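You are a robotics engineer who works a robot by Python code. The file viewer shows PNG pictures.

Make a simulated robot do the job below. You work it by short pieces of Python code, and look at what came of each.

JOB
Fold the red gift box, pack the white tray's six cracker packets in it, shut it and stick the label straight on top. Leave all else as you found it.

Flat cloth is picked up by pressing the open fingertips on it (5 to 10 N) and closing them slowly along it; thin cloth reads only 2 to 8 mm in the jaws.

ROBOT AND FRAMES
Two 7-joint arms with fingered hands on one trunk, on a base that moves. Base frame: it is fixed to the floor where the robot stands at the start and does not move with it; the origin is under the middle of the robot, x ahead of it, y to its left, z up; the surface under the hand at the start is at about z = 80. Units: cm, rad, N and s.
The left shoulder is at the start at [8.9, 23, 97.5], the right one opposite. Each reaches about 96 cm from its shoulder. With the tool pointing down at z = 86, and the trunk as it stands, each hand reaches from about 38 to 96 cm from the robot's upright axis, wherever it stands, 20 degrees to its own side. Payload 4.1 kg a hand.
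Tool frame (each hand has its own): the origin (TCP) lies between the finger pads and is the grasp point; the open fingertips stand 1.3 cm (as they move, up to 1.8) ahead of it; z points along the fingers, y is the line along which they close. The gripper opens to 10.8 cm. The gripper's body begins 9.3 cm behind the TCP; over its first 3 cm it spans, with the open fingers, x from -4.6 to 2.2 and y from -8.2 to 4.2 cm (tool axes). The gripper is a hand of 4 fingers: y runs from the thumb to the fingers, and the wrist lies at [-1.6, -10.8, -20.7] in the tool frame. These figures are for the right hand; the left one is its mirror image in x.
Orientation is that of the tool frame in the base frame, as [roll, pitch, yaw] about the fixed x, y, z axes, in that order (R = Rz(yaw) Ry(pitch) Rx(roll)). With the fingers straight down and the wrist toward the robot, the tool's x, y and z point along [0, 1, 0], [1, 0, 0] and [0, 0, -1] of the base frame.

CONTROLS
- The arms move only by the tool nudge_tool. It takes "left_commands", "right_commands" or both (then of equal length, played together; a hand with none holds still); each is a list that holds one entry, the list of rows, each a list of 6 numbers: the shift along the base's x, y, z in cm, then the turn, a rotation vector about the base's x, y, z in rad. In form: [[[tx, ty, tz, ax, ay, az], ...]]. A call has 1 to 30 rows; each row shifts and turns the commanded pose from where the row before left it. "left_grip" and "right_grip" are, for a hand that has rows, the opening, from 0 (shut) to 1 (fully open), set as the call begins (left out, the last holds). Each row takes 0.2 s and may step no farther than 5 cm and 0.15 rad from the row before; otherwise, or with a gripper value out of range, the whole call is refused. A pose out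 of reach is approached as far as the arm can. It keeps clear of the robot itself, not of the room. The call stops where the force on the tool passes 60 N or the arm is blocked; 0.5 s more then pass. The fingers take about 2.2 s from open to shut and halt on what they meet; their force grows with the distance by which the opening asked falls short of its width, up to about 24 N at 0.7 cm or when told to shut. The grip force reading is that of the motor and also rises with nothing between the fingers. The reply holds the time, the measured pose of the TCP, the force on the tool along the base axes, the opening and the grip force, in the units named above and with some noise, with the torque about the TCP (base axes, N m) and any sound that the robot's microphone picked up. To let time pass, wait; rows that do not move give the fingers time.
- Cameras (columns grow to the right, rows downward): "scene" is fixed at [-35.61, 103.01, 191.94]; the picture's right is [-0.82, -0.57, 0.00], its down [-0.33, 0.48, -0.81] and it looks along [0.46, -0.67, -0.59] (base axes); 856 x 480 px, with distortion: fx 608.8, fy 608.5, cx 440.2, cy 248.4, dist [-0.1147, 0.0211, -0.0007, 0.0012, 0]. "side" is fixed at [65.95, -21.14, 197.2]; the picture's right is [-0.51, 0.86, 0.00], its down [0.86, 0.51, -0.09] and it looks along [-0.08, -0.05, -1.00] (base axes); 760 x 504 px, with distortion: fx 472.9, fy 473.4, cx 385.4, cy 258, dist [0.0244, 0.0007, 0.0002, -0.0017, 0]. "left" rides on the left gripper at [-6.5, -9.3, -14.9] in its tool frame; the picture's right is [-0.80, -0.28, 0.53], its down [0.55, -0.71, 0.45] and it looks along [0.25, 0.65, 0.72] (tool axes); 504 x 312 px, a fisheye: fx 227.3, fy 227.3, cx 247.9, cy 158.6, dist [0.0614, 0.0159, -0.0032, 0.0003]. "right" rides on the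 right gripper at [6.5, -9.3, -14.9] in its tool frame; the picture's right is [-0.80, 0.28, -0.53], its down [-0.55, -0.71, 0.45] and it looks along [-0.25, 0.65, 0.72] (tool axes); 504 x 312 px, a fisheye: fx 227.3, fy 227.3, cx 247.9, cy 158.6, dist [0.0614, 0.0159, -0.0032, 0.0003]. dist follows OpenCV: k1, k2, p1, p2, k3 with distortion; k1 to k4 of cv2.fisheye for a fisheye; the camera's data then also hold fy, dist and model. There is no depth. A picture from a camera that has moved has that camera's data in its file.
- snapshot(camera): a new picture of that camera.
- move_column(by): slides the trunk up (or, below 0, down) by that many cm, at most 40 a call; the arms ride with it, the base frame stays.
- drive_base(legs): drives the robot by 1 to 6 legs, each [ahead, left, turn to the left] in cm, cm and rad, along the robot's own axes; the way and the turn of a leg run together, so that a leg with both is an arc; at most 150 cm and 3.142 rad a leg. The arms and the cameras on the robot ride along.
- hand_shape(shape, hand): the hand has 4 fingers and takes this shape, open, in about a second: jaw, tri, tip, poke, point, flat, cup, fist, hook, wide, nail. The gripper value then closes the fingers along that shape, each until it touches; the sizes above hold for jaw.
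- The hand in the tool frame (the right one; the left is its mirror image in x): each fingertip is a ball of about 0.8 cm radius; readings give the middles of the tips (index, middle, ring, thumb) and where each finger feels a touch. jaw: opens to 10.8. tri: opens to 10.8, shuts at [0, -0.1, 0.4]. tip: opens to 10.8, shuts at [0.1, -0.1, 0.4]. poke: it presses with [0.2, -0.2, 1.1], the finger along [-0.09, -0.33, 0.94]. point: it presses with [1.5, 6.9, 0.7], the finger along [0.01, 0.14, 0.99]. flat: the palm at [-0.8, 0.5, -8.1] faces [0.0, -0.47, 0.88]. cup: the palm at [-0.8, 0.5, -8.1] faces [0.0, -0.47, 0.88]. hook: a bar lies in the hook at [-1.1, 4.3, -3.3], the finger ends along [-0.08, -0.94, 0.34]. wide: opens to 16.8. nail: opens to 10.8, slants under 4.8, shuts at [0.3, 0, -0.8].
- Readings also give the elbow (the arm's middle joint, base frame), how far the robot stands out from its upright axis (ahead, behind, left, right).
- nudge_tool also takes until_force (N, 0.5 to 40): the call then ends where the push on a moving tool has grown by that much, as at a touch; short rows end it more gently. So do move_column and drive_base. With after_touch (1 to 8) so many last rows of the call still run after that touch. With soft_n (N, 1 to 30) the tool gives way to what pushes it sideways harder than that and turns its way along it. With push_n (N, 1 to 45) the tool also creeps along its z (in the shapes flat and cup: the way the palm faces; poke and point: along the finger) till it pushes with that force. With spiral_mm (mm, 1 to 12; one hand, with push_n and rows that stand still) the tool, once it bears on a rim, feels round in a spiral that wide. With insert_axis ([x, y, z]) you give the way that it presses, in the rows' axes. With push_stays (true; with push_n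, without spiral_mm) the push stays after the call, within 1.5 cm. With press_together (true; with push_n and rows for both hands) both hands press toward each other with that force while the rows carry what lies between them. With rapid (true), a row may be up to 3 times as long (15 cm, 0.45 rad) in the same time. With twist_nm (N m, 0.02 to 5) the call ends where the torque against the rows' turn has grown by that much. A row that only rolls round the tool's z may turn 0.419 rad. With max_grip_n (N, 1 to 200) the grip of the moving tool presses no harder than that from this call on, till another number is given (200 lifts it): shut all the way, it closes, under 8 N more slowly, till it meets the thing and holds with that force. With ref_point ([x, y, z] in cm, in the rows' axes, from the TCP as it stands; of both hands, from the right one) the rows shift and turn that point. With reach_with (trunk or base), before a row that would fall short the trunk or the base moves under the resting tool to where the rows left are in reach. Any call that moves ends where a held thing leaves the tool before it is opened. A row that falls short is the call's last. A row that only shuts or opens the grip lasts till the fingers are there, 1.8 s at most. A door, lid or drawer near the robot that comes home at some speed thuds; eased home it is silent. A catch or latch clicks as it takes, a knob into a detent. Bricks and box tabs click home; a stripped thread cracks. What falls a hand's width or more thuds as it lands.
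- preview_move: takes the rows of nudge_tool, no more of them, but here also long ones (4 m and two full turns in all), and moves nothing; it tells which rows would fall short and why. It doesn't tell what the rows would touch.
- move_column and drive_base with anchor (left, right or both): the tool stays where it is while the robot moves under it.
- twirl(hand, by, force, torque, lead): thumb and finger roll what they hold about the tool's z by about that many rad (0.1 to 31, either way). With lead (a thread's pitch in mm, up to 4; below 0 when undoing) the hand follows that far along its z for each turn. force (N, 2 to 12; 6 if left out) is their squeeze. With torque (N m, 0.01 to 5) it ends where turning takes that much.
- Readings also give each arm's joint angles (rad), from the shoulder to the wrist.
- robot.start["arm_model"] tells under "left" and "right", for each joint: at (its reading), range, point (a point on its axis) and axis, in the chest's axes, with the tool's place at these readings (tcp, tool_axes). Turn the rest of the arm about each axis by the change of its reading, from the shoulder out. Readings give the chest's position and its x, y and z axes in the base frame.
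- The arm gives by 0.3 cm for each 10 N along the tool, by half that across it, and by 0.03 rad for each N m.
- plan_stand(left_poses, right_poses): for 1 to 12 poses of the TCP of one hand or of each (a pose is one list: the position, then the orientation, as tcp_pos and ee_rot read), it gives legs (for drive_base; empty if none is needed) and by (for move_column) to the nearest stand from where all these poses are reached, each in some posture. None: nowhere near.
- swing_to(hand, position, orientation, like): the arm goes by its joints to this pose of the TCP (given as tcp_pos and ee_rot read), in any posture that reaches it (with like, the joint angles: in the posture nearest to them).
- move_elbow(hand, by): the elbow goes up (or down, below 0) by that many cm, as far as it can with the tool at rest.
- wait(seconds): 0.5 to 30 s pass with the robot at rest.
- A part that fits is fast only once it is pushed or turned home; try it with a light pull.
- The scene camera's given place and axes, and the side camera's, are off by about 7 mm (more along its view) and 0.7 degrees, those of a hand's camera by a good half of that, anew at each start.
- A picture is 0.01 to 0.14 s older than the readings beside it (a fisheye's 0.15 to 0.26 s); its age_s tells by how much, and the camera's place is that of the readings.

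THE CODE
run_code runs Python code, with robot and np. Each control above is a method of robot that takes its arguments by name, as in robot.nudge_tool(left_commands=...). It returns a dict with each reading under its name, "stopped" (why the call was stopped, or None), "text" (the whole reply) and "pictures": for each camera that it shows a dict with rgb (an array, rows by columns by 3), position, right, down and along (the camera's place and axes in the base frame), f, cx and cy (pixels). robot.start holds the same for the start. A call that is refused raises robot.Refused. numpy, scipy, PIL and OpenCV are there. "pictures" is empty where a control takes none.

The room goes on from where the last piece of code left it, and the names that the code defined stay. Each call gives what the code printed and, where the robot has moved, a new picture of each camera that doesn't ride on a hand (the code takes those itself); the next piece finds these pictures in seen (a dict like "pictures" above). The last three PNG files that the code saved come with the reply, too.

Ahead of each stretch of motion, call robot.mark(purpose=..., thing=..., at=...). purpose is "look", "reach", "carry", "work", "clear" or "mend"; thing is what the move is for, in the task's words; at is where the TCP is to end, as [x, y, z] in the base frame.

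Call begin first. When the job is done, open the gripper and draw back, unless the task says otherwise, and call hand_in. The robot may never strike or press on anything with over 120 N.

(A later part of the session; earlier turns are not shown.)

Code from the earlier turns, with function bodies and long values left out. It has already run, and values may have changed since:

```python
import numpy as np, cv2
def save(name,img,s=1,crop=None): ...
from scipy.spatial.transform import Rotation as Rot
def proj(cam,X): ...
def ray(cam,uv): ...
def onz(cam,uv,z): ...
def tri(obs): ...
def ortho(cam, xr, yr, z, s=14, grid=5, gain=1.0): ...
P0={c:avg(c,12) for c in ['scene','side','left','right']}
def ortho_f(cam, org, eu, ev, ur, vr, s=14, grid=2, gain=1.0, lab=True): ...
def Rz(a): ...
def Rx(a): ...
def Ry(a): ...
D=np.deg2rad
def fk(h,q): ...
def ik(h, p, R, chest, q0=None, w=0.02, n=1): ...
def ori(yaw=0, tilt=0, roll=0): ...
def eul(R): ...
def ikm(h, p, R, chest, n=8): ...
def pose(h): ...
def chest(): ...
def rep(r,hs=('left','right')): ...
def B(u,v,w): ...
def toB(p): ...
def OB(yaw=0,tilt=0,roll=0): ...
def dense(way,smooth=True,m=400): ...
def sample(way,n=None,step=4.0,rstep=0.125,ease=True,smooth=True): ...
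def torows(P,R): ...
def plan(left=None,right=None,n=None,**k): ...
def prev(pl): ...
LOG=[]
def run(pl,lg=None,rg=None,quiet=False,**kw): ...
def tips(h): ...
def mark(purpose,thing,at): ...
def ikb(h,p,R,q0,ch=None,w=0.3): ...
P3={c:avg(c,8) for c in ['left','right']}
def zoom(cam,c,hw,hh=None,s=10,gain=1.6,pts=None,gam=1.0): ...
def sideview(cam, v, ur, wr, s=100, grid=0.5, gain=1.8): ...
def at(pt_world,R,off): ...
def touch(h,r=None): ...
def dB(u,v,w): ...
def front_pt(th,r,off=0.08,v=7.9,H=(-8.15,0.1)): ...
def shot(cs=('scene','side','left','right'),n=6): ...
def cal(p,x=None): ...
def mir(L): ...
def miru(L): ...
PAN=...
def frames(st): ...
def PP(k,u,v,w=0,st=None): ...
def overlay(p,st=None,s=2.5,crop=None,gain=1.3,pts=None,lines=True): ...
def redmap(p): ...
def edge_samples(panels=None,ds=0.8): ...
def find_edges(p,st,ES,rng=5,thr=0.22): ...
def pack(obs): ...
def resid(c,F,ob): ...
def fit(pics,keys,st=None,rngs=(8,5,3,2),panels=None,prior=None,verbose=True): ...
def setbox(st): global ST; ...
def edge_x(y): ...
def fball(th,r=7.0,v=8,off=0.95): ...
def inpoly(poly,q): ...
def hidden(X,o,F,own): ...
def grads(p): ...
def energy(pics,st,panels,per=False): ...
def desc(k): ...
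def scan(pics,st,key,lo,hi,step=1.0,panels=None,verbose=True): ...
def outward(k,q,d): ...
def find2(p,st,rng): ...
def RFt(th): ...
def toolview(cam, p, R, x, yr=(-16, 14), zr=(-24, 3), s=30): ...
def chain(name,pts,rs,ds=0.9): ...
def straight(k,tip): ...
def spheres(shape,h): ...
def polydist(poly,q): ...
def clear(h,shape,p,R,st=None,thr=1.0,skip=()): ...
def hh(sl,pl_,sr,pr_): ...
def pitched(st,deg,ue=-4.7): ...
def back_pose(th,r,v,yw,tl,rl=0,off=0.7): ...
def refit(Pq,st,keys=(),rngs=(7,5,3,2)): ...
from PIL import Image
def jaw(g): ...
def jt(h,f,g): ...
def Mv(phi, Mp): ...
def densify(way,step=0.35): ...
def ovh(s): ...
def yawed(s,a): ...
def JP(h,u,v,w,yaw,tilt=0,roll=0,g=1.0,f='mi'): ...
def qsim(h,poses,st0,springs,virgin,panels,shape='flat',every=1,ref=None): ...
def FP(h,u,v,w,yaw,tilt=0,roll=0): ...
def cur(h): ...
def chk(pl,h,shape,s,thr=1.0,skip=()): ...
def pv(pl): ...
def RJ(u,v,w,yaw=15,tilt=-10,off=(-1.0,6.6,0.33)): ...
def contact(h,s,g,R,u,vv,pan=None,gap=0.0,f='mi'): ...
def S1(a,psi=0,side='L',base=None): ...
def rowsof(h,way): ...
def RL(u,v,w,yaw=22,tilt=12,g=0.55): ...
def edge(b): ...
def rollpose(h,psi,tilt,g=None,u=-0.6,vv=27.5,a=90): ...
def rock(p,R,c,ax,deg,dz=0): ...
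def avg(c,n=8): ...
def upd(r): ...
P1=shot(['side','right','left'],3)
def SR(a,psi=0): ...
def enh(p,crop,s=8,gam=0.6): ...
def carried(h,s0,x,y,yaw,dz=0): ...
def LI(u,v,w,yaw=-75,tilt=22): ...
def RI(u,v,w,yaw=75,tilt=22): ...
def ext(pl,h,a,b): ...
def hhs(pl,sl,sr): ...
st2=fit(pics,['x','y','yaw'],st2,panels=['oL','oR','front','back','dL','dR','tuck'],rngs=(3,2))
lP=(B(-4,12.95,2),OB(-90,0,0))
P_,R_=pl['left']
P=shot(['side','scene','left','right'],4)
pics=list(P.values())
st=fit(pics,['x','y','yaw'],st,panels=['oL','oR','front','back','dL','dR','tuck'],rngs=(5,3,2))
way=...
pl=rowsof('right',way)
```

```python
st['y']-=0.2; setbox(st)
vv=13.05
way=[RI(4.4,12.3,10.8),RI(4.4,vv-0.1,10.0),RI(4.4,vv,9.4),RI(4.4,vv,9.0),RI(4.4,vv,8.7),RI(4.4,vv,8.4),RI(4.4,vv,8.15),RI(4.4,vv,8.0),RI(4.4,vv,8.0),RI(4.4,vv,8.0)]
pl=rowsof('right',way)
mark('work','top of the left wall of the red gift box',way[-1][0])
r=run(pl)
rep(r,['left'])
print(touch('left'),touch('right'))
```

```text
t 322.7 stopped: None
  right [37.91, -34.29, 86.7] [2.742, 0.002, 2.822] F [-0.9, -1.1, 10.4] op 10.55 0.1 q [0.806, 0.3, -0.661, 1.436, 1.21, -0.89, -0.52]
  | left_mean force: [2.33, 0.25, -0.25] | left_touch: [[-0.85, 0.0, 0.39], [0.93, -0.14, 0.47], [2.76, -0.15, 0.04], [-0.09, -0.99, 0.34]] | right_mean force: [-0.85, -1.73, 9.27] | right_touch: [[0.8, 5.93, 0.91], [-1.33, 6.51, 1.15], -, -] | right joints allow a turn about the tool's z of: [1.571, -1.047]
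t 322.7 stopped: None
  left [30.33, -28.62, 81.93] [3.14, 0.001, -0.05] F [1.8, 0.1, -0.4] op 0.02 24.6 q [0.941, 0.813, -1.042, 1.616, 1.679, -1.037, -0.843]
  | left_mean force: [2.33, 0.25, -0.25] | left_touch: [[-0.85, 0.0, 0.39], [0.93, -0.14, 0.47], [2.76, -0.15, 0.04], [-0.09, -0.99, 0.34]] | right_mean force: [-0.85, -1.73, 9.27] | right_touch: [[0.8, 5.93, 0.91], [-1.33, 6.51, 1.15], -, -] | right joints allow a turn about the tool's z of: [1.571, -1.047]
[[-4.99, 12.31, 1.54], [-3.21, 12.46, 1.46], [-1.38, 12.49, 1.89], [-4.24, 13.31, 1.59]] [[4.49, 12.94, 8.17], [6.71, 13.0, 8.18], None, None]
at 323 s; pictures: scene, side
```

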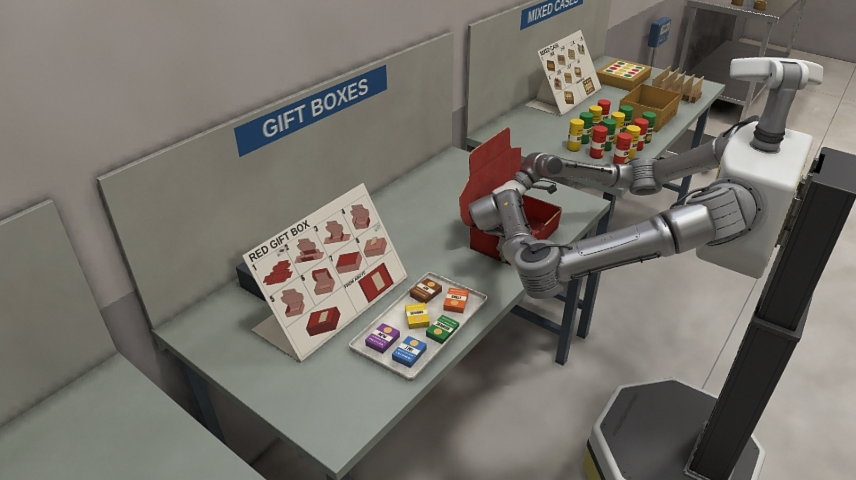

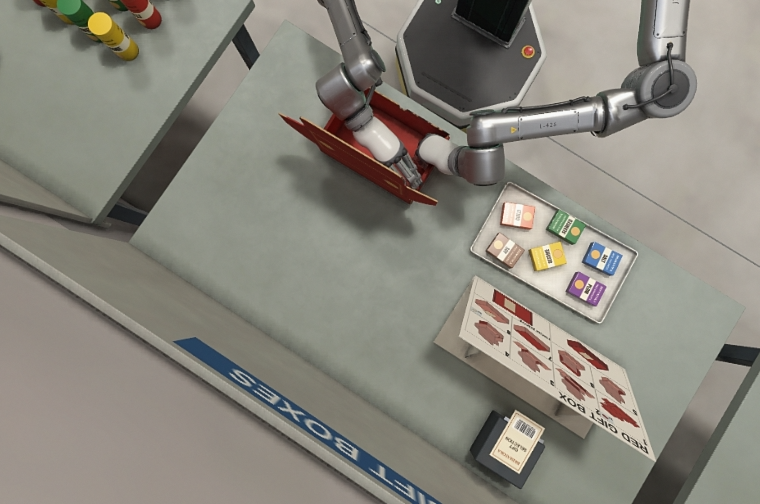

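```python
for L in LOG:
    if L.get('time',0)>215:
        def tt(h):
            return L.get(h+'_touch')
        print(L['time'],'|',L.get('heard'),'|',L['stopped'],'| L',np.round(toB(L['left_tcp_pos']),1),L['left_opening'],L['left_finger_force'],L['left_ft_force'],'| R',np.round(toB(L['right_tcp_pos']),1),L['right_opening'],L['right_finger_force'],L['right_ft_force'])
print({k:v for k,v in PAN.items()})
```

```text
217.6 | None | None | L [-12.4  11.2   9.8] 7.25 0.1 [-0.4, 0.6, 2.2] | R [-5.6 -1.2 28.7] 5.95 0.0 [0.7, -0.5, 0.7]
219.4 | None | None | L [-12.6  10.2   6.1] 6.31 0.0 [-0.3, 0.3, 3.4] | R [-5.6 -1.2 28.6] 5.97 0.0 [0.2, -0.4, 0.3]
220.6 | None | None | L [-12.5  10.4   4.3] 4.67 5.5 [0.2, -2.0, 2.0] | R [-5.6 -1.2 28.6] 5.94 0.0 [0.6, 0.6, 0.6]
221.9 | None | None | L [-12.5  11.3   3.1] 3.6 9.0 [-0.6, -0.2, 1.4] | R [-5.6 -1.2 28.6] 5.94 0.0 [0.2, -0.3, 0.2]
227.0 | None | None | L [-12.4  11.4   2.9] 1.19 23.4 [-1.9, 1.4, 8.5] | R [-5.7 -1.2 28.7] 5.99 0.2 [0.3, -0.4, 0.5]
228.5 | None | None | L [-12.5  11.1   2.8] 1.25 24.8 [-2.1, 1.0, 15.2] | R [-5.6 -1.2 28.7] 5.93 0.0 [0.8, 0.0, -0.9]
230.3 | None | None | L [-12.5  11.3   3. ] 0.97 23.9 [0.0, -0.5, -0.1] | R [-4.6 -1.4 33.1] 5.92 0.0 [-0.8, -0.4, -0.2]
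232.6 | None | None | L [-11.8  11.2   3. ] 1.02 23.9 [-0.4, 0.3, 0.2] | R [-3.  -8.9 35.9] 5.92 0.0 [0.2, -0.7, 0.8]
238.1 | None | None | L [-10.6   9.9   3.3] 10.61 0.0 [0.6, 0.1, 0.4] | R [  0.6 -27.2   3.7] 10.43 0.1 [0.4, -1.1, 1.1]
239.2 | None | None | L [-10.6   9.7   2.4] 10.39 0.1 [-2.1, 1.6, 16.0] | R [  0.6 -27.2   3.5] 10.43 0.1 [-0.2, 0.6, -0.6]
243.3 | None | None | L [-10.5   9.9   2.3] 10.43 0.1 [-0.3, 4.4, 19.7] | R [ -7.9 -14.2   3.3] 10.41 0.1 [-0.3, -0.3, 0.0]
246.6 | None | None | L [-10.3   9.5   2.3] 10.43 0.1 [2.6, -2.3, 18.9] | R [-24.7 -27.7   5.1] 10.41 0.1 [-0.1, 0.0, 0.1]
249.9 | None | None | L [-10.3   9.4   2.3] 10.43 0.1 [2.6, -4.0, 18.8] | R [-15.8 -15.    3.5] 10.36 0.0 [0.8, -0.6, 0.5]
253.2 | None | None | L [-10.4   9.4   2.4] 10.4 0.1 [2.7, -3.8, 18.5] | R [-20.2 -39.   -6.9] 10.51 0.1 [-0.6, -0.1, 0.3]
254.1 | None | None | L [-10.4   9.4   2.4] 10.39 0.0 [3.8, -3.6, 19.5] | R [-20.  -33.2  -8.7] 10.51 0.1 [-0.3, -0.7, 0.1]
257.8 | None | None | L [-10.3   9.6   2.4] 10.4 0.0 [2.5, -2.8, 20.0] | R [-11.6 -21.2  10.1] 10.51 0.0 [-0.1, -2.3, 0.0]
260.6 | None | None | L [-10.4   9.6   2.4] 10.4 0.2 [2.4, -1.4, 19.1] | R [-11.6 -13.3   9.6] 7.35 0.1 [0.3, -2.4, 2.0]
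262.3 | None | None | L [-10.4   9.5   2.3] 10.4 0.0 [1.3, -0.5, 19.7] | R [-11.5 -12.9   6.3] 6.38 0.0 [-0.7, 0.3, 4.0]
263.4 | None | None | L [-10.5   9.7   2.4] 10.4 0.0 [0.9, -0.2, 20.5] | R [-11.5 -13.4   4.4] 4.93 4.7 [0.3, 2.0, 1.3]
267.3 | None | None | L [-10.5   9.7   2.4] 10.42 0.0 [-0.1, 2.0, 21.2] | R [-11.5 -14.7   3.2] 1.51 23.9 [0.6, -5.0, 2.5]
269.2 | None | None | L [-10.5   9.7   2.4] 10.39 0.0 [1.1, 2.3, 20.5] | R [-11.4 -14.5   3. ] 1.35 24.4 [-2.8, -4.1, 20.5]
272.0 | None | None | L [-10.2  16.5  11.7] 10.39 0.0 [-0.4, 0.4, -0.7] | R [-11.4 -14.4   3.1] 1.34 24.1 [-0.9, -1.4, 9.3]
272.7 | None | None | L [-10.4  16.5  11.2] 10.39 0.1 [-0.4, -0.3, -0.1] | R [-11.4 -14.4   3.1] 1.34 23.6 [-0.4, -1.7, 9.9]
273.4 | None | None | L [-10.3  16.5  10.6] 10.39 0.0 [0.1, 0.2, -0.1] | R [-11.4 -14.4   3.1] 1.39 23.9 [-1.4, -0.5, 9.1]
274.1 | click, click | None | L [-10.3  16.4  10.5] 10.38 0.1 [-0.7, -0.4, 2.9] | R [-11.4 -14.4   3.1] 1.36 24.3 [-1.2, -1.2, 9.7]
274.8 | None | None | L [-10.4  16.4  10.3] 10.43 0.0 [0.1, -2.1, 3.6] | R [-11.5 -14.4   3.1] 1.36 23.2 [-1.6, -0.6, 10.0]
275.6 | None | None | L [-10.5  16.3  10. ] 10.48 0.2 [0.5, -6.1, 8.3] | R [-11.5 -14.4   3.1] 1.36 23.9 [-1.7, 1.4, 8.7]
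277.6 | None | None | L [-10.3  16.6  10.1] 10.52 0.1 [-0.8, 0.8, 1.0] | R [-11.6 -14.7   2.9] 6.41 0.0 [0.6, -0.3, 0.6]
279.3 | None | None | L [-10.3  16.6  10.1] 10.52 0.1 [0.5, 0.3, 0.2] | R [-10.4 -18.6  10.6] 6.41 0.1 [0.7, 0.2, -0.4]
280.5 | None | None | L [-10.4  16.7  10.1] 10.52 0.0 [-0.3, 0.2, 0.0] | R [-10.3 -18.7   9.5] 6.41 0.0 [0.0, 0.7, -0.1]
283.8 | None | None | L [-10.3  12.9   4.6] 5.07 0.0 [0.0, -0.6, 0.4] | R [-10.5 -16.8  10.7] 6.41 0.0 [-0.3, -0.7, -1.3]
285.3 | None | None | L [-10.2  12.9   4.6] 3.83 0.1 [-0.1, -0.5, -1.0] | R [-10.7 -16.7  10. ] 6.35 0.0 [-1.1, -0.9, 10.7]
287.6 | None | None | L [-10.2  12.9   4.6] 3.37 24.5 [0.4, -0.1, -0.1] | R [-10.6 -16.1   9.2] 6.45 0.1 [-0.4, 0.5, -0.5]
289.7 | None | None | L [-10.2  13.    4.6] 3.36 23.7 [0.2, -0.1, -1.2] | R [-10.8 -16.3  11.2] 6.45 0.0 [0.1, -0.3, 0.0]
293.3 | None | None | L [-0.6 13.7  4.6] 3.42 24.4 [0.5, -0.4, 0.0] | R [ -1.1 -17.4  12.5] 6.45 0.0 [-0.8, -0.5, 0.0]
295.2 | None | None | L [-0.7 13.6  4.7] 3.41 24.1 [1.0, -0.8, -0.7] | R [ -0.5 -16.1   9.7] 6.4 0.1 [-1.3, 0.5, 15.7]
298.9 | None | None | L [-1.9 13.2  9.8] 10.46 0.0 [-0.1, 0.0, 0.4] | R [ -0.3 -16.1   9.9] 6.43 0.0 [-2.4, -1.5, 16.9]
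301.7 | None | None | L [ 3.5 -5.8  9.6] 10.46 0.0 [-0.1, 0.4, -0.2] | R [ -3.9 -13.1   2. ] 6.51 0.0 [0.2, 0.4, -0.9]
307.2 | None | None | L [ 3.5 -5.8  9.6] 10.46 0.0 [0.2, -0.7, -1.0] | R [ -3.9 -13.2   2. ] 0.57 24.1 [-0.3, -0.3, 0.0]
309.1 | None | None | L [ 3.7 -6.9  6.5] 10.49 0.0 [-2.2, 2.4, 7.8] | R [ -3.9 -13.2   2.1] 0.49 24.2 [1.3, -3.0, 0.0]
311.8 | None | None | L [ 3.5 -7.1  6.8] 10.49 0.0 [-2.0, -1.8, 12.1] | R [ -3.9 -13.2   2. ] 0.91 3.4 [-1.6, 0.4, -0.2]
316.4 | None | None | L [-4.3 12.5  1.9] 10.48 0.0 [0.8, -0.5, 1.3] | R [3.5 5.3 9.4] 10.57 0.0 [-0.2, -0.9, -0.3]
320.1 | None | None | L [-4.1 12.3  2. ] 0.53 3.7 [0.1, -0.2, 0.1] | R [3.5 5.3 9.4] 10.57 0.1 [-0.6, 0.9, 0.0]
322.7 | None | None | L [-4.1 12.3  1.9] 0.02 24.6 [1.8, 0.1, -0.4] | R [3.8 7.1 6.7] 10.55 0.1 [-0.9, -1.1, 10.4]
{'floor': (None, None, None, [(-8.37, -13.25), (-8.37, 13.25), (8.37, 13.25), (8.37, -13.25)]), 'front': ('floor', (-8.37, 0), (0, 1), [(-8.37, -12.9), (-16.35, -12.9), (-16.35, -1.05), (-15.6, -0.75), (-15.3, 0), (-15.6, 0.75), (-16.35, 1.05), (-16.35, 12.9), (-8.37, 12.9)]), 'back': ('floor', (8.37, 0), (0, -1), [(8.37, -12.9), (16.2, -12.9), (16.2, 12.9), (8.37, 12.9)]), 'lid': ('back', (16.2, 0), (0, -1), [(16.2, -12.1), (32.75, -12.1), (32.75, 12.1), (16.2, 12.1)]), 'tuck': ('lid', (32.75, 0), (0, -1), [(32.75, -11.6), (38.0, -11.6), (39.5, -11.0), (40.1, -9.5), (40.1, 9.5), (39.5, 11.0), (38.0, 11.6), (32.75, 11.6)]), 'eBL': ('back', (0, 12.9), (1, 0), [(8.85, 12.9), (8.85, 20.6), (9.2, 21.0), (14.5, 21.0), (15.65, 18.4), (16.05, 12.9)]), 'eFL': ('front', (0, 12.9), (1, 0), [(-8.85, 12.9), (-8.85, 20.6), (-9.2, 21.0), (-14.5, 21.0), (-15.65, 18.4), (-16.05, 12.9)]), 'dL': ('lid', (0, 12.1), (1, 0), [(16.7, 12.1), (16.85, 13.2), (17.7, 14.9), (19.2, 16.3), (21.3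, 17.7), (23.7, 19.0), (29.7, 19.0), (32.05, 12.1)]), 'oL': ('floor', (0, 13.25), (1, 0), [(-8.37, 13.25), (-8.42, 21.1), (8.42, 21.1), (8.37, 13.25)]), 'sL': ('oL', (0, 21.1), (1, 0), [(-8.15, 21.1), (-8.15, 21.85), (8.15, 21.85), (8.15, 21.1)]), 'iL': ('sL', (0, 21.85), (1, 0), [(-8.15, 21.85), (-7.85, 29.4), (7.85, 29.4), (8.15, 21.85)]), 'eBR': ('back', (0, -12.9), (-1, 0), [(8.85, -12.9), (8.85, -20.6), (9.2, -21.0), (14.5, -21.0), (15.65, -18.4), (16.05, -12.9)]), 'eFR': ('front', (0, -12.9), (-1, 0), [(-8.85, -12.9), (-8.85, -20.6), (-9.2, -21.0), (-14.5, -21.0), (-15.65, -18.4), (-16.05, -12.9)]), 'dR': ('lid', (0, -12.1), (-1, 0), [(16.7, -12.1), (16.85, -13.2), (17.7, -14.9), (19.2, -16.3), (21.3, -17.7), (23.7, -19.0), (29.7, -19.0), (32.05, -12.1)]), 'oR': ('floor', (0, -13.25), (-1, 0), [(-8.37, -13.25), (-8.42, -21.1), (8.42, -21.1), (8.37, -13.25)]), 'sR': ('oR', (0, -21.1), (-1, 0), [(-8.15, -21.1), (-8.15, -21.85), (8.15, -21.85), (8.15, -21.1)]), 'iR': ('sR', (0, -21.85), (-1, 0), [(-8.15, -21.85), (-7.85, -29.4), (7.85, -29.4), (8.15, -21.85)])}
at 323 s; pictures: none, as the robot has not moved
```

```python
import os
for L in LOG:
    if L.get('time',0)>225:
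        for h in ('left','right'):
            t=L.get(h+'_touch')
            if t is None: continue
            try:
                R=Rot.from_euler('xyz',L[h+'_ee_rot']).as_matrix(); p=np.array(L[h+'_tcp_pos'])
                o=[None if (x is None or isinstance(x,str)) else list(np.round(p+R@np.array(x),2)) for x in t]
                o=[None if x is None else [float(y) for y in x] for x in o]
                print(L['time'],h,'Fz',L[h+'_ft_force'][2],o)
            except Exception as e: print(L['time'],h,t,e)
print(sorted(os.listdir('.'))[:200])
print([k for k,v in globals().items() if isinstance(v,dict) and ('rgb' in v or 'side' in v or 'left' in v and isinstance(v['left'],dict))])
```

```text
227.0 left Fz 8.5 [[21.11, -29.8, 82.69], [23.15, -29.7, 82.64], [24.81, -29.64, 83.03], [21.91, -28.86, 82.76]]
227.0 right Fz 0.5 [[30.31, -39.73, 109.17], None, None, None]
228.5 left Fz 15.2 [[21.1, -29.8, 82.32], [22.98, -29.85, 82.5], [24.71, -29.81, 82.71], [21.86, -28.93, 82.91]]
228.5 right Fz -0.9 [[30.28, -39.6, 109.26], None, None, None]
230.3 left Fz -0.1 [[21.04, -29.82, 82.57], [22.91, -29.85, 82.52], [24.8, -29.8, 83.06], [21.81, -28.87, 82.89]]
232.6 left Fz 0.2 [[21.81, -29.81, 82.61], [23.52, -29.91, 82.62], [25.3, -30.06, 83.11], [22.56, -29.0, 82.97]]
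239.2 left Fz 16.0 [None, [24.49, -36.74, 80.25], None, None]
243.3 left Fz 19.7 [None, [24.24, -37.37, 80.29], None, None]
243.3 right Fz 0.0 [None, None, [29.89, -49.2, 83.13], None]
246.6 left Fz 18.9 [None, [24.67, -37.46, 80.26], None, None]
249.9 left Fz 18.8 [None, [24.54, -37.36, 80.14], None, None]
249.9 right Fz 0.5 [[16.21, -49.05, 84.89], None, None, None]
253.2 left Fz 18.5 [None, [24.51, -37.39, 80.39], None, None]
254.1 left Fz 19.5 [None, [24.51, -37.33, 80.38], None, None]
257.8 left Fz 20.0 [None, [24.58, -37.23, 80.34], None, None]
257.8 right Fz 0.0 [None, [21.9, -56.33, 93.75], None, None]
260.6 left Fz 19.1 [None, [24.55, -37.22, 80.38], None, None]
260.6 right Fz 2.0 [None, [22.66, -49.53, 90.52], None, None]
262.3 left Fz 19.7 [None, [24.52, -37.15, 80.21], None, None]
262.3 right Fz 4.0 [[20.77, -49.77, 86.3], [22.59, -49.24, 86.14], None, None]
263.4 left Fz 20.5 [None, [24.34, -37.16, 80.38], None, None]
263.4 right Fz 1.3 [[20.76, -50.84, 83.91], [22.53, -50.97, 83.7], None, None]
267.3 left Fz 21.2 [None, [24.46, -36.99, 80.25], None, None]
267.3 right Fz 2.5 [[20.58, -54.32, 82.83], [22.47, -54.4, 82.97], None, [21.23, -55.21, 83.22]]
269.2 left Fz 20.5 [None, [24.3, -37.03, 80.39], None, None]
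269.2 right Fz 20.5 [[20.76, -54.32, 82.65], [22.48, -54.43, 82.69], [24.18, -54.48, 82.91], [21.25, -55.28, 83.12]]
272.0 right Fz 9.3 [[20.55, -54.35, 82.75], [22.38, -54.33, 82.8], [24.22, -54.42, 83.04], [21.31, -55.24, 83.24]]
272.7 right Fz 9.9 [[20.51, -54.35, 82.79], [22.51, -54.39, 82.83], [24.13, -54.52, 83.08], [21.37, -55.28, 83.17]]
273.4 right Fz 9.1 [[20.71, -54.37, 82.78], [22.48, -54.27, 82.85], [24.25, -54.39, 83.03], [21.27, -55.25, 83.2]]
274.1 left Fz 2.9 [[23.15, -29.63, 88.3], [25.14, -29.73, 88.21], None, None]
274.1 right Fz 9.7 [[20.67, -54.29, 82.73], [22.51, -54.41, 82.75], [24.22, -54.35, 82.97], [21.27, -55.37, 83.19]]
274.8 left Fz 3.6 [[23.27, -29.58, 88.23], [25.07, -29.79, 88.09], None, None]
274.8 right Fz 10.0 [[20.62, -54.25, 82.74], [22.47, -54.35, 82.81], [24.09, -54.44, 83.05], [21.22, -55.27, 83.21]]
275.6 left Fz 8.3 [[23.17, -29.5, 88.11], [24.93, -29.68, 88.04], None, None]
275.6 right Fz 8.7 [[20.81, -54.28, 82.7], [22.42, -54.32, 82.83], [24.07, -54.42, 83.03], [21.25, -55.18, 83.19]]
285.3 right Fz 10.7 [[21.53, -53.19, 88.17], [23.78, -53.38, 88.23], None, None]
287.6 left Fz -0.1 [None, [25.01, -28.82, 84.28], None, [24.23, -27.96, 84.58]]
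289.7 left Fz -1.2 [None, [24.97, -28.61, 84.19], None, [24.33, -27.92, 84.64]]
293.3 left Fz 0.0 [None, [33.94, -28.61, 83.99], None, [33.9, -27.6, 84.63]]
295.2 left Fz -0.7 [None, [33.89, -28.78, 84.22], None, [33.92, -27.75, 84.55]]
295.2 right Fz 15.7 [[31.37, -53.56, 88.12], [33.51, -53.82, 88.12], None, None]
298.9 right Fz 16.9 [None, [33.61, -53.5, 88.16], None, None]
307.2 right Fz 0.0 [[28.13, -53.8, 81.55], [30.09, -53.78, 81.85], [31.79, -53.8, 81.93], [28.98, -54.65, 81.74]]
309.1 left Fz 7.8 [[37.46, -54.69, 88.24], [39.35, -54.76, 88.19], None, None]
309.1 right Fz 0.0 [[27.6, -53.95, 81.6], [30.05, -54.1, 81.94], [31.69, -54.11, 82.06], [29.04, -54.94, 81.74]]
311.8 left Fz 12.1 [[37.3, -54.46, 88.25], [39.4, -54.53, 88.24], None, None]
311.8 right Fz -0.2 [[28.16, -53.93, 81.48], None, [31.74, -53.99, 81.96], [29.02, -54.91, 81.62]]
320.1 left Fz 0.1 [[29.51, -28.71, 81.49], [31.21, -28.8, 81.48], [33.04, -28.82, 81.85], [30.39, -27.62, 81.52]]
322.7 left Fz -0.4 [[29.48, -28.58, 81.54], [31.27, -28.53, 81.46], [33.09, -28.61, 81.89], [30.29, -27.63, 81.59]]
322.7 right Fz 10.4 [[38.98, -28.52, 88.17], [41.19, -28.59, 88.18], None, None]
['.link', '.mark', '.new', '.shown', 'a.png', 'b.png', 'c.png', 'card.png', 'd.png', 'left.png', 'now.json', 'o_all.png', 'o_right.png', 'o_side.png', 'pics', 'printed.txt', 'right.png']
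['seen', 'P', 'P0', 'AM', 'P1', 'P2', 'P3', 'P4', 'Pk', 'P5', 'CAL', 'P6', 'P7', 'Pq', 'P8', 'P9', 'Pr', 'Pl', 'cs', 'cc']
at 323 s; pictures: none, as the robot has not moved
```

```python
for k in ['P0','P1','P2','P3','P4','Pk','P5','P6','P7','Pq','P8','P9','Pr','Pl']:
    v=globals()[k]; print(k,list(v.keys())[:8])
print(len(os.listdir('pics')), sorted(os.listdir('pics'))[:20])
im=ortho(cal(P0['side']),(15,75),(-80,-5),80.2,s=14,grid=0,gain=1.5)
save('a.png',im)
```

```text
P0 ['scene', 'side', 'left', 'right']
P1 ['side', 'right', 'left']
P2 ['scene', 'side', 'left', 'right']
P3 ['left', 'right']
P4 ['right', 'left']
Pk ['left', 'right']
P5 ['scene', 'side', 'left', 'right']
P6 ['scene', 'side', 'left', 'right']
P7 ['scene', 'side', 'left', 'right']
Pq ['scene', 'side', 'left', 'right']
P8 ['left', 'right']
P9 ['scene', 'side', 'left', 'right']
Pr ['scene', 'side', 'left', 'right']
Pl ['position', 'right', 'down', 'along', 'f', 'cx', 'cy', 'fy']
2816 ['000_left.json', '000_left.png', '000_right.json', '000_right.png', '000_scene.json', '000_scene.png', '000_side.json', '000_side.png', '001_scene.json', '001_scene.png', '001_side.json', '001_side.png', '002_scene.json', '002_scene.png', '003_side.json', '003_side.png', '004_left.json', '004_left.png', '005_right.json', '005_right.png']
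at 323 s; pictures: a.png
```

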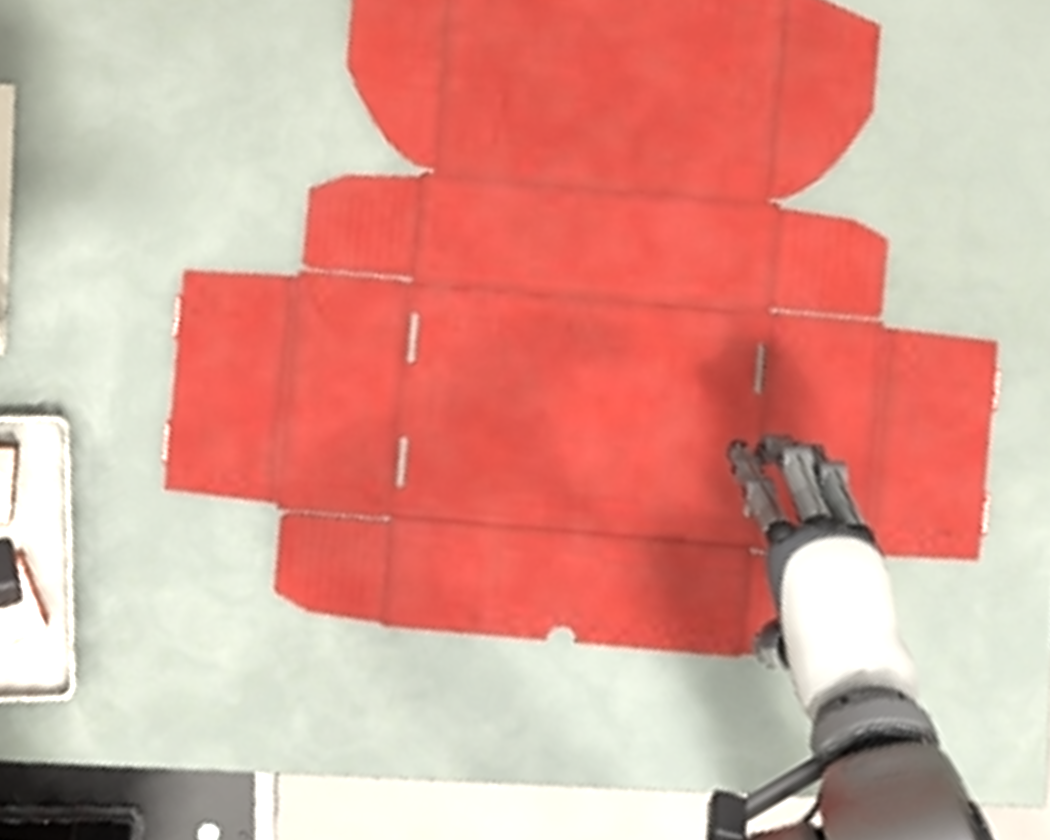

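```python
import json
fl=sorted([f for f in os.listdir('pics') if f.endswith('.json')],key=lambda f:int(f.split('_')[0]))
print(open('pics/'+fl[-1]).read()[:1200])
last=[]
for f in fl[-260:]:
    j=json.load(open('pics/'+f)); last.append((f,j.get('time',j.get('t')),np.round(j['position'],0).tolist()))
prev=None
for f,t,p in last:
    if 'left' in f or 'right' in f:
        key=(f.split('_')[1],tuple(p))
        if key!=prev: print(f,t,p)
        prev=key
```

```text
{"position": [65.95, -21.14, 197.2], "right": [-0.5092, 0.8607, 0.0], "down": [0.8572, 0.5071, -0.0892], "along": [-0.0767, -0.0454, -0.996], "f": 472.9, "cx": 385.4, "cy": 258.0, "fy": 473.4, "dist": [0.0244, 0.0007, 0.0002, -0.0017, 0], "model": "radial", "age_s": 0.059}
1207_right.json None [14.0, -62.0, 99.0]
1242_left.json None [18.0, -18.0, 107.0]
1246_right.json None [15.0, -66.0, 106.0]
1273_left.json None [18.0, -18.0, 100.0]
1283_right.json None [15.0, -64.0, 106.0]
1304_left.json None [18.0, -18.0, 100.0]
1308_right.json None [15.0, -63.0, 107.0]
1344_left.json None [33.0, -16.0, 99.0]
1348_right.json None [25.0, -65.0, 109.0]
1364_left.json None [27.0, -36.0, 97.0]
1372_right.json None [22.0, -63.0, 97.0]
1389_left.json None [27.0, -36.0, 97.0]
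1393_right.json None [22.0, -63.0, 97.0]
1401_left.json None [27.0, -36.0, 97.0]
1402_right.json None [22.0, -63.0, 97.0]
1415_left.json None [27.0, -36.0, 97.0]
1421_right.json None [22.0, -63.0, 97.0]
1434_left.json None [24.0, -19.0, 97.0]
1438_right.json None [27.0, -47.0, 100.0]
1451_left.json None [24.0, -19.0, 97.0]
1455_right.json None [27.0, -47.0, 100.0]
1469_left.json None [24.0, -19.0, 97.0]
1473_right.json None [27.0, -47.0, 100.0]
at 323 s; pictures: none, as the robot has not moved
```

```python
def loadpics(cam,ids):
    L=[f for f in fl if f.split('_')[1].startswith(cam) and int(f.split('_')[0]) in ids]
    js=[json.load(open('pics/'+f)) for f in L]
    p=dict(js[-1]); p['rgb']=np.mean([np.asarray(Image.open('pics/'+f[:-5]+'.png').convert('RGB'),float) for f in L],0).astype(np.float32); p['name']=cam
    for k in ['position','right','down','along']: p[k]=np.mean([j[k] for j in js],0)
    print(cam,len(L)); return p
Lr=loadpics('left',range(1415,1421)); Lr2=loadpics('left',range(1364,1402))
Rl=loadpics('right',range(1438,1460))
def wallview(p,stt,sg,s=50,gain=2.5):
    # unfolded view: inner wall (above) and floor (below)
    o=np.array([stt['x'],stt['y'],80.0]); Rb=Rz(D(stt['yaw']))
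    us=np.arange(-9.5,9.5,1/s); ts=np.arange(4,-4,-1/s); U,T=np.meshgrid(us,ts)
    X=np.stack([U,sg*(12.4+np.minimum(T,0)),0.2+np.maximum(T,0)],-1)@Rb.T+o
    uv=proj(cal(p),X).astype(np.float32)
    im=cv2.remap(np.asarray(p['rgb'],np.float32),uv[...,0],uv[...,1],cv2.INTER_CUBIC)
    return np.clip(255*(np.clip(im,0,255)*gain/255)**0.7,0,255).astype(np.uint8)
s_old=dict(st,x=33.78,y=-41.65,yaw=-2.8)
save('a.png',np.vstack([wallview(Lr,s_old,-1),wallview(Lr2,s_old,-1),wallview(Rl,s_old,1)]))
save('b.png',np.hstack([enh(Lr,(230,150,420,240),5)]))
save('c.png',np.hstack([enh(Rl,(90,140,280,230),5)]))
```

```text
left 6
left 13
right 8
at 323 s; pictures: a.png, b.png, c.png
```

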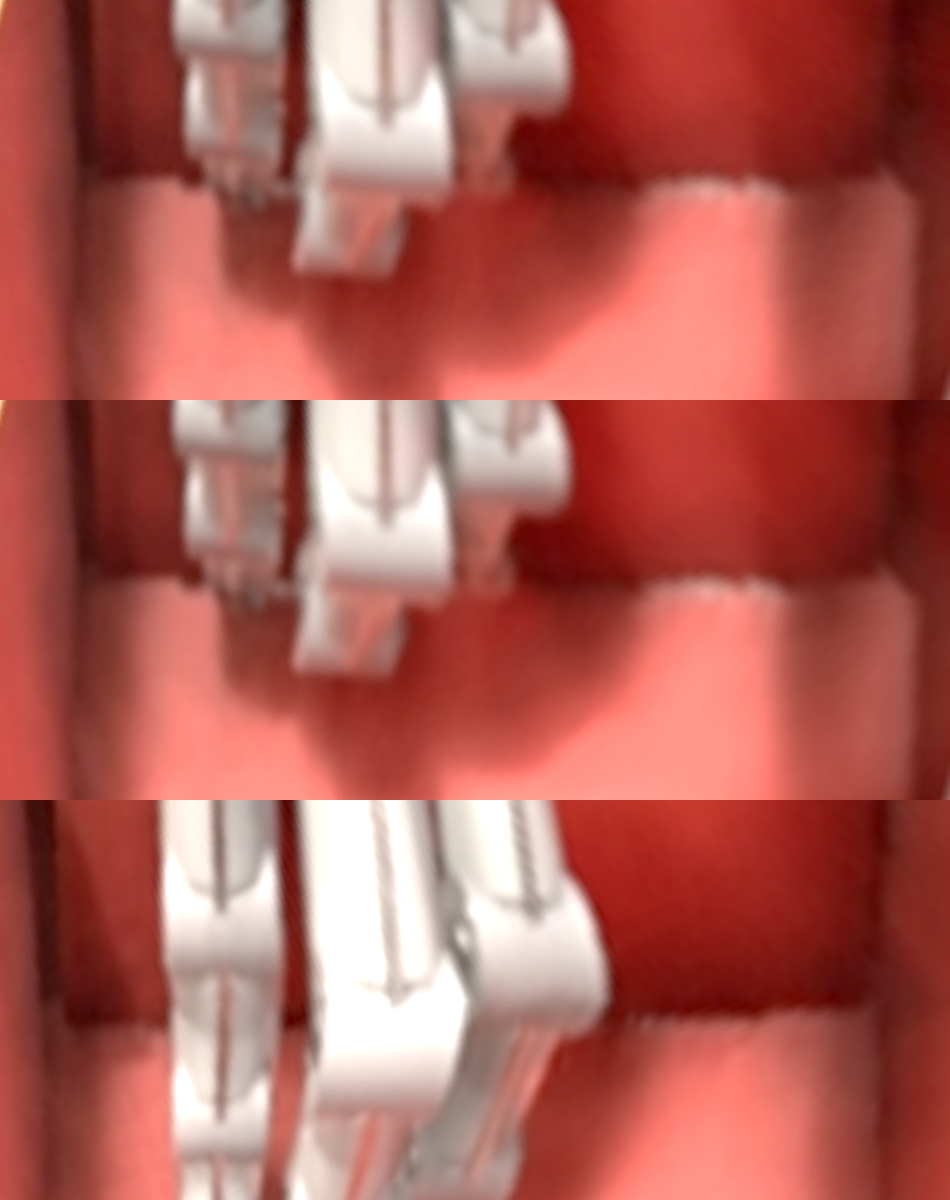

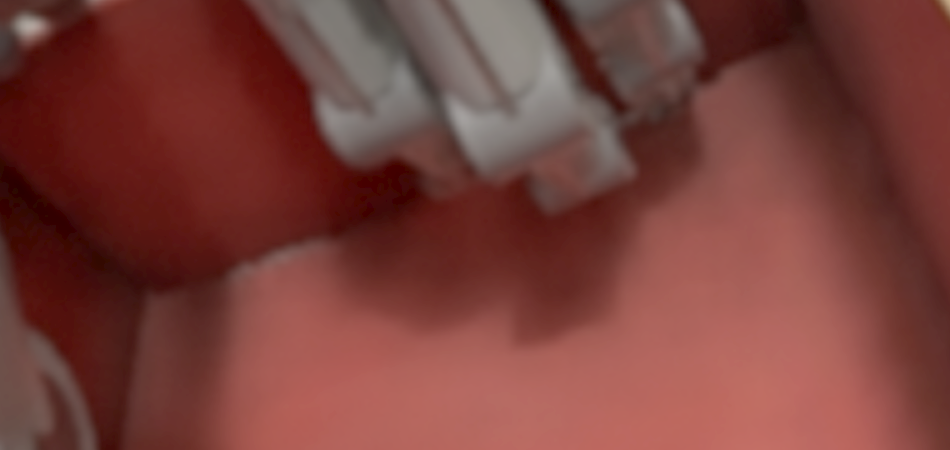

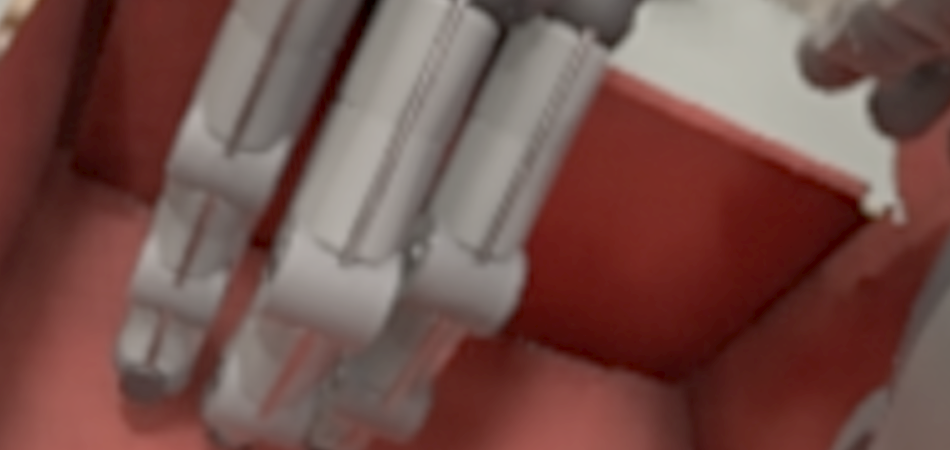

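```python
print([ (L['time'],[l for l in L['text'].split('\n') if 'click' in l.lower() or 'heard' in l.lower()]) for L in LOG if 'click' in L['text'].lower() or 'heard' in L['text'].lower()])
r_=robot.snapshot(camera='side'); print(r_.keys(), r_['text'][:600])
ims=[np.clip(globals()[k][c]['rgb'],0,255) for k,c in [('P0','right'),('P1','right'),('P2','right'),('P2','left'),('P3','right'),('P3','left'),('P4','right'),('P4','left'),('P5','right'),('P5','left'),('P6','right'),('P6','left')]]
save('a.png',np.vstack([np.hstack(ims[i:i+3]) for i in range(0,12,3)]))
```

```text
[(274.1, ['heard: click, click'])]
dict_keys(['stopped', 'text', 'taken', 'pictures']) taken
at 323 s; pictures: a.png
```

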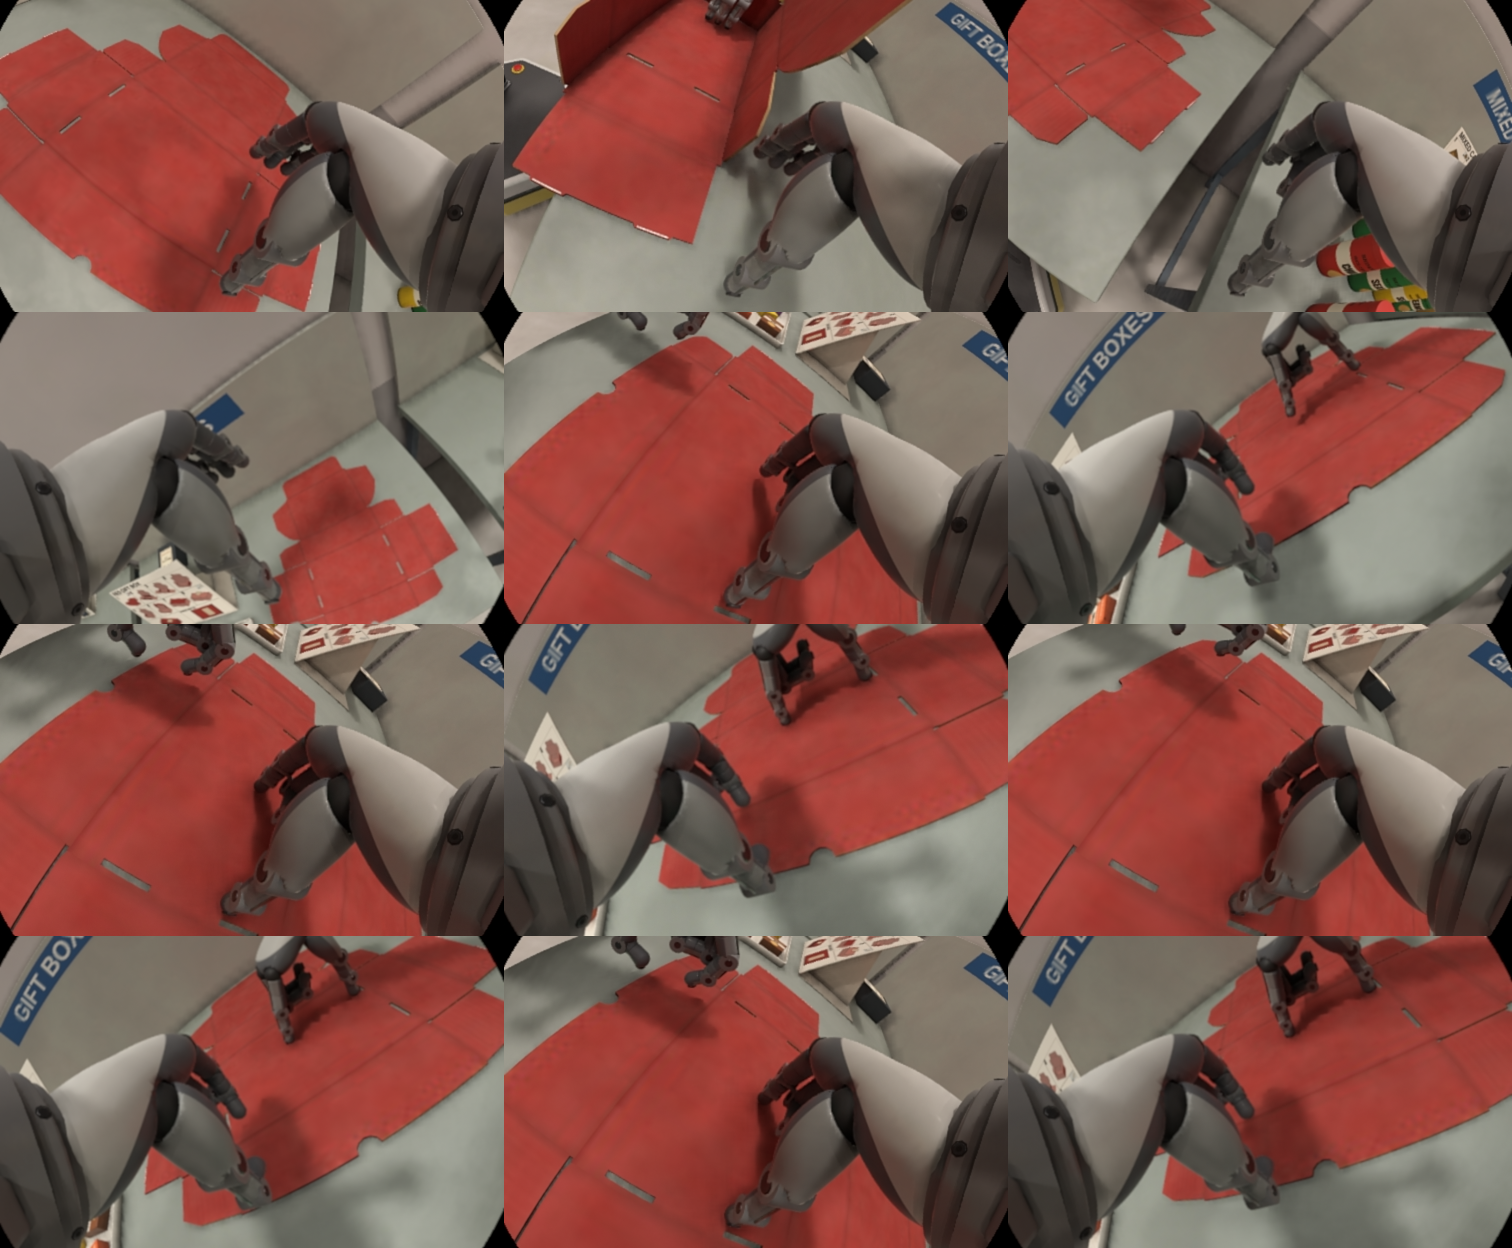

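```python
a=enh(P1['right'],(0,150,210,255),5,0.8)
b=enh(P3['right'],(40,210,250,312),5,0.8)
save('a.png',np.vstack([a,b]))
Pn=shot(['left','right'],12)
save('b.png',np.vstack([Pn['left']['rgb'],Pn['right']['rgb']]),2)
save('c.png',np.vstack([wallview(Pn['left'],st,-1),wallview(Pn['right'],st,1),wallview(P['right'],st,1)]))
```

```text
at 323 s; pictures: a.png, b.png, c.png
```

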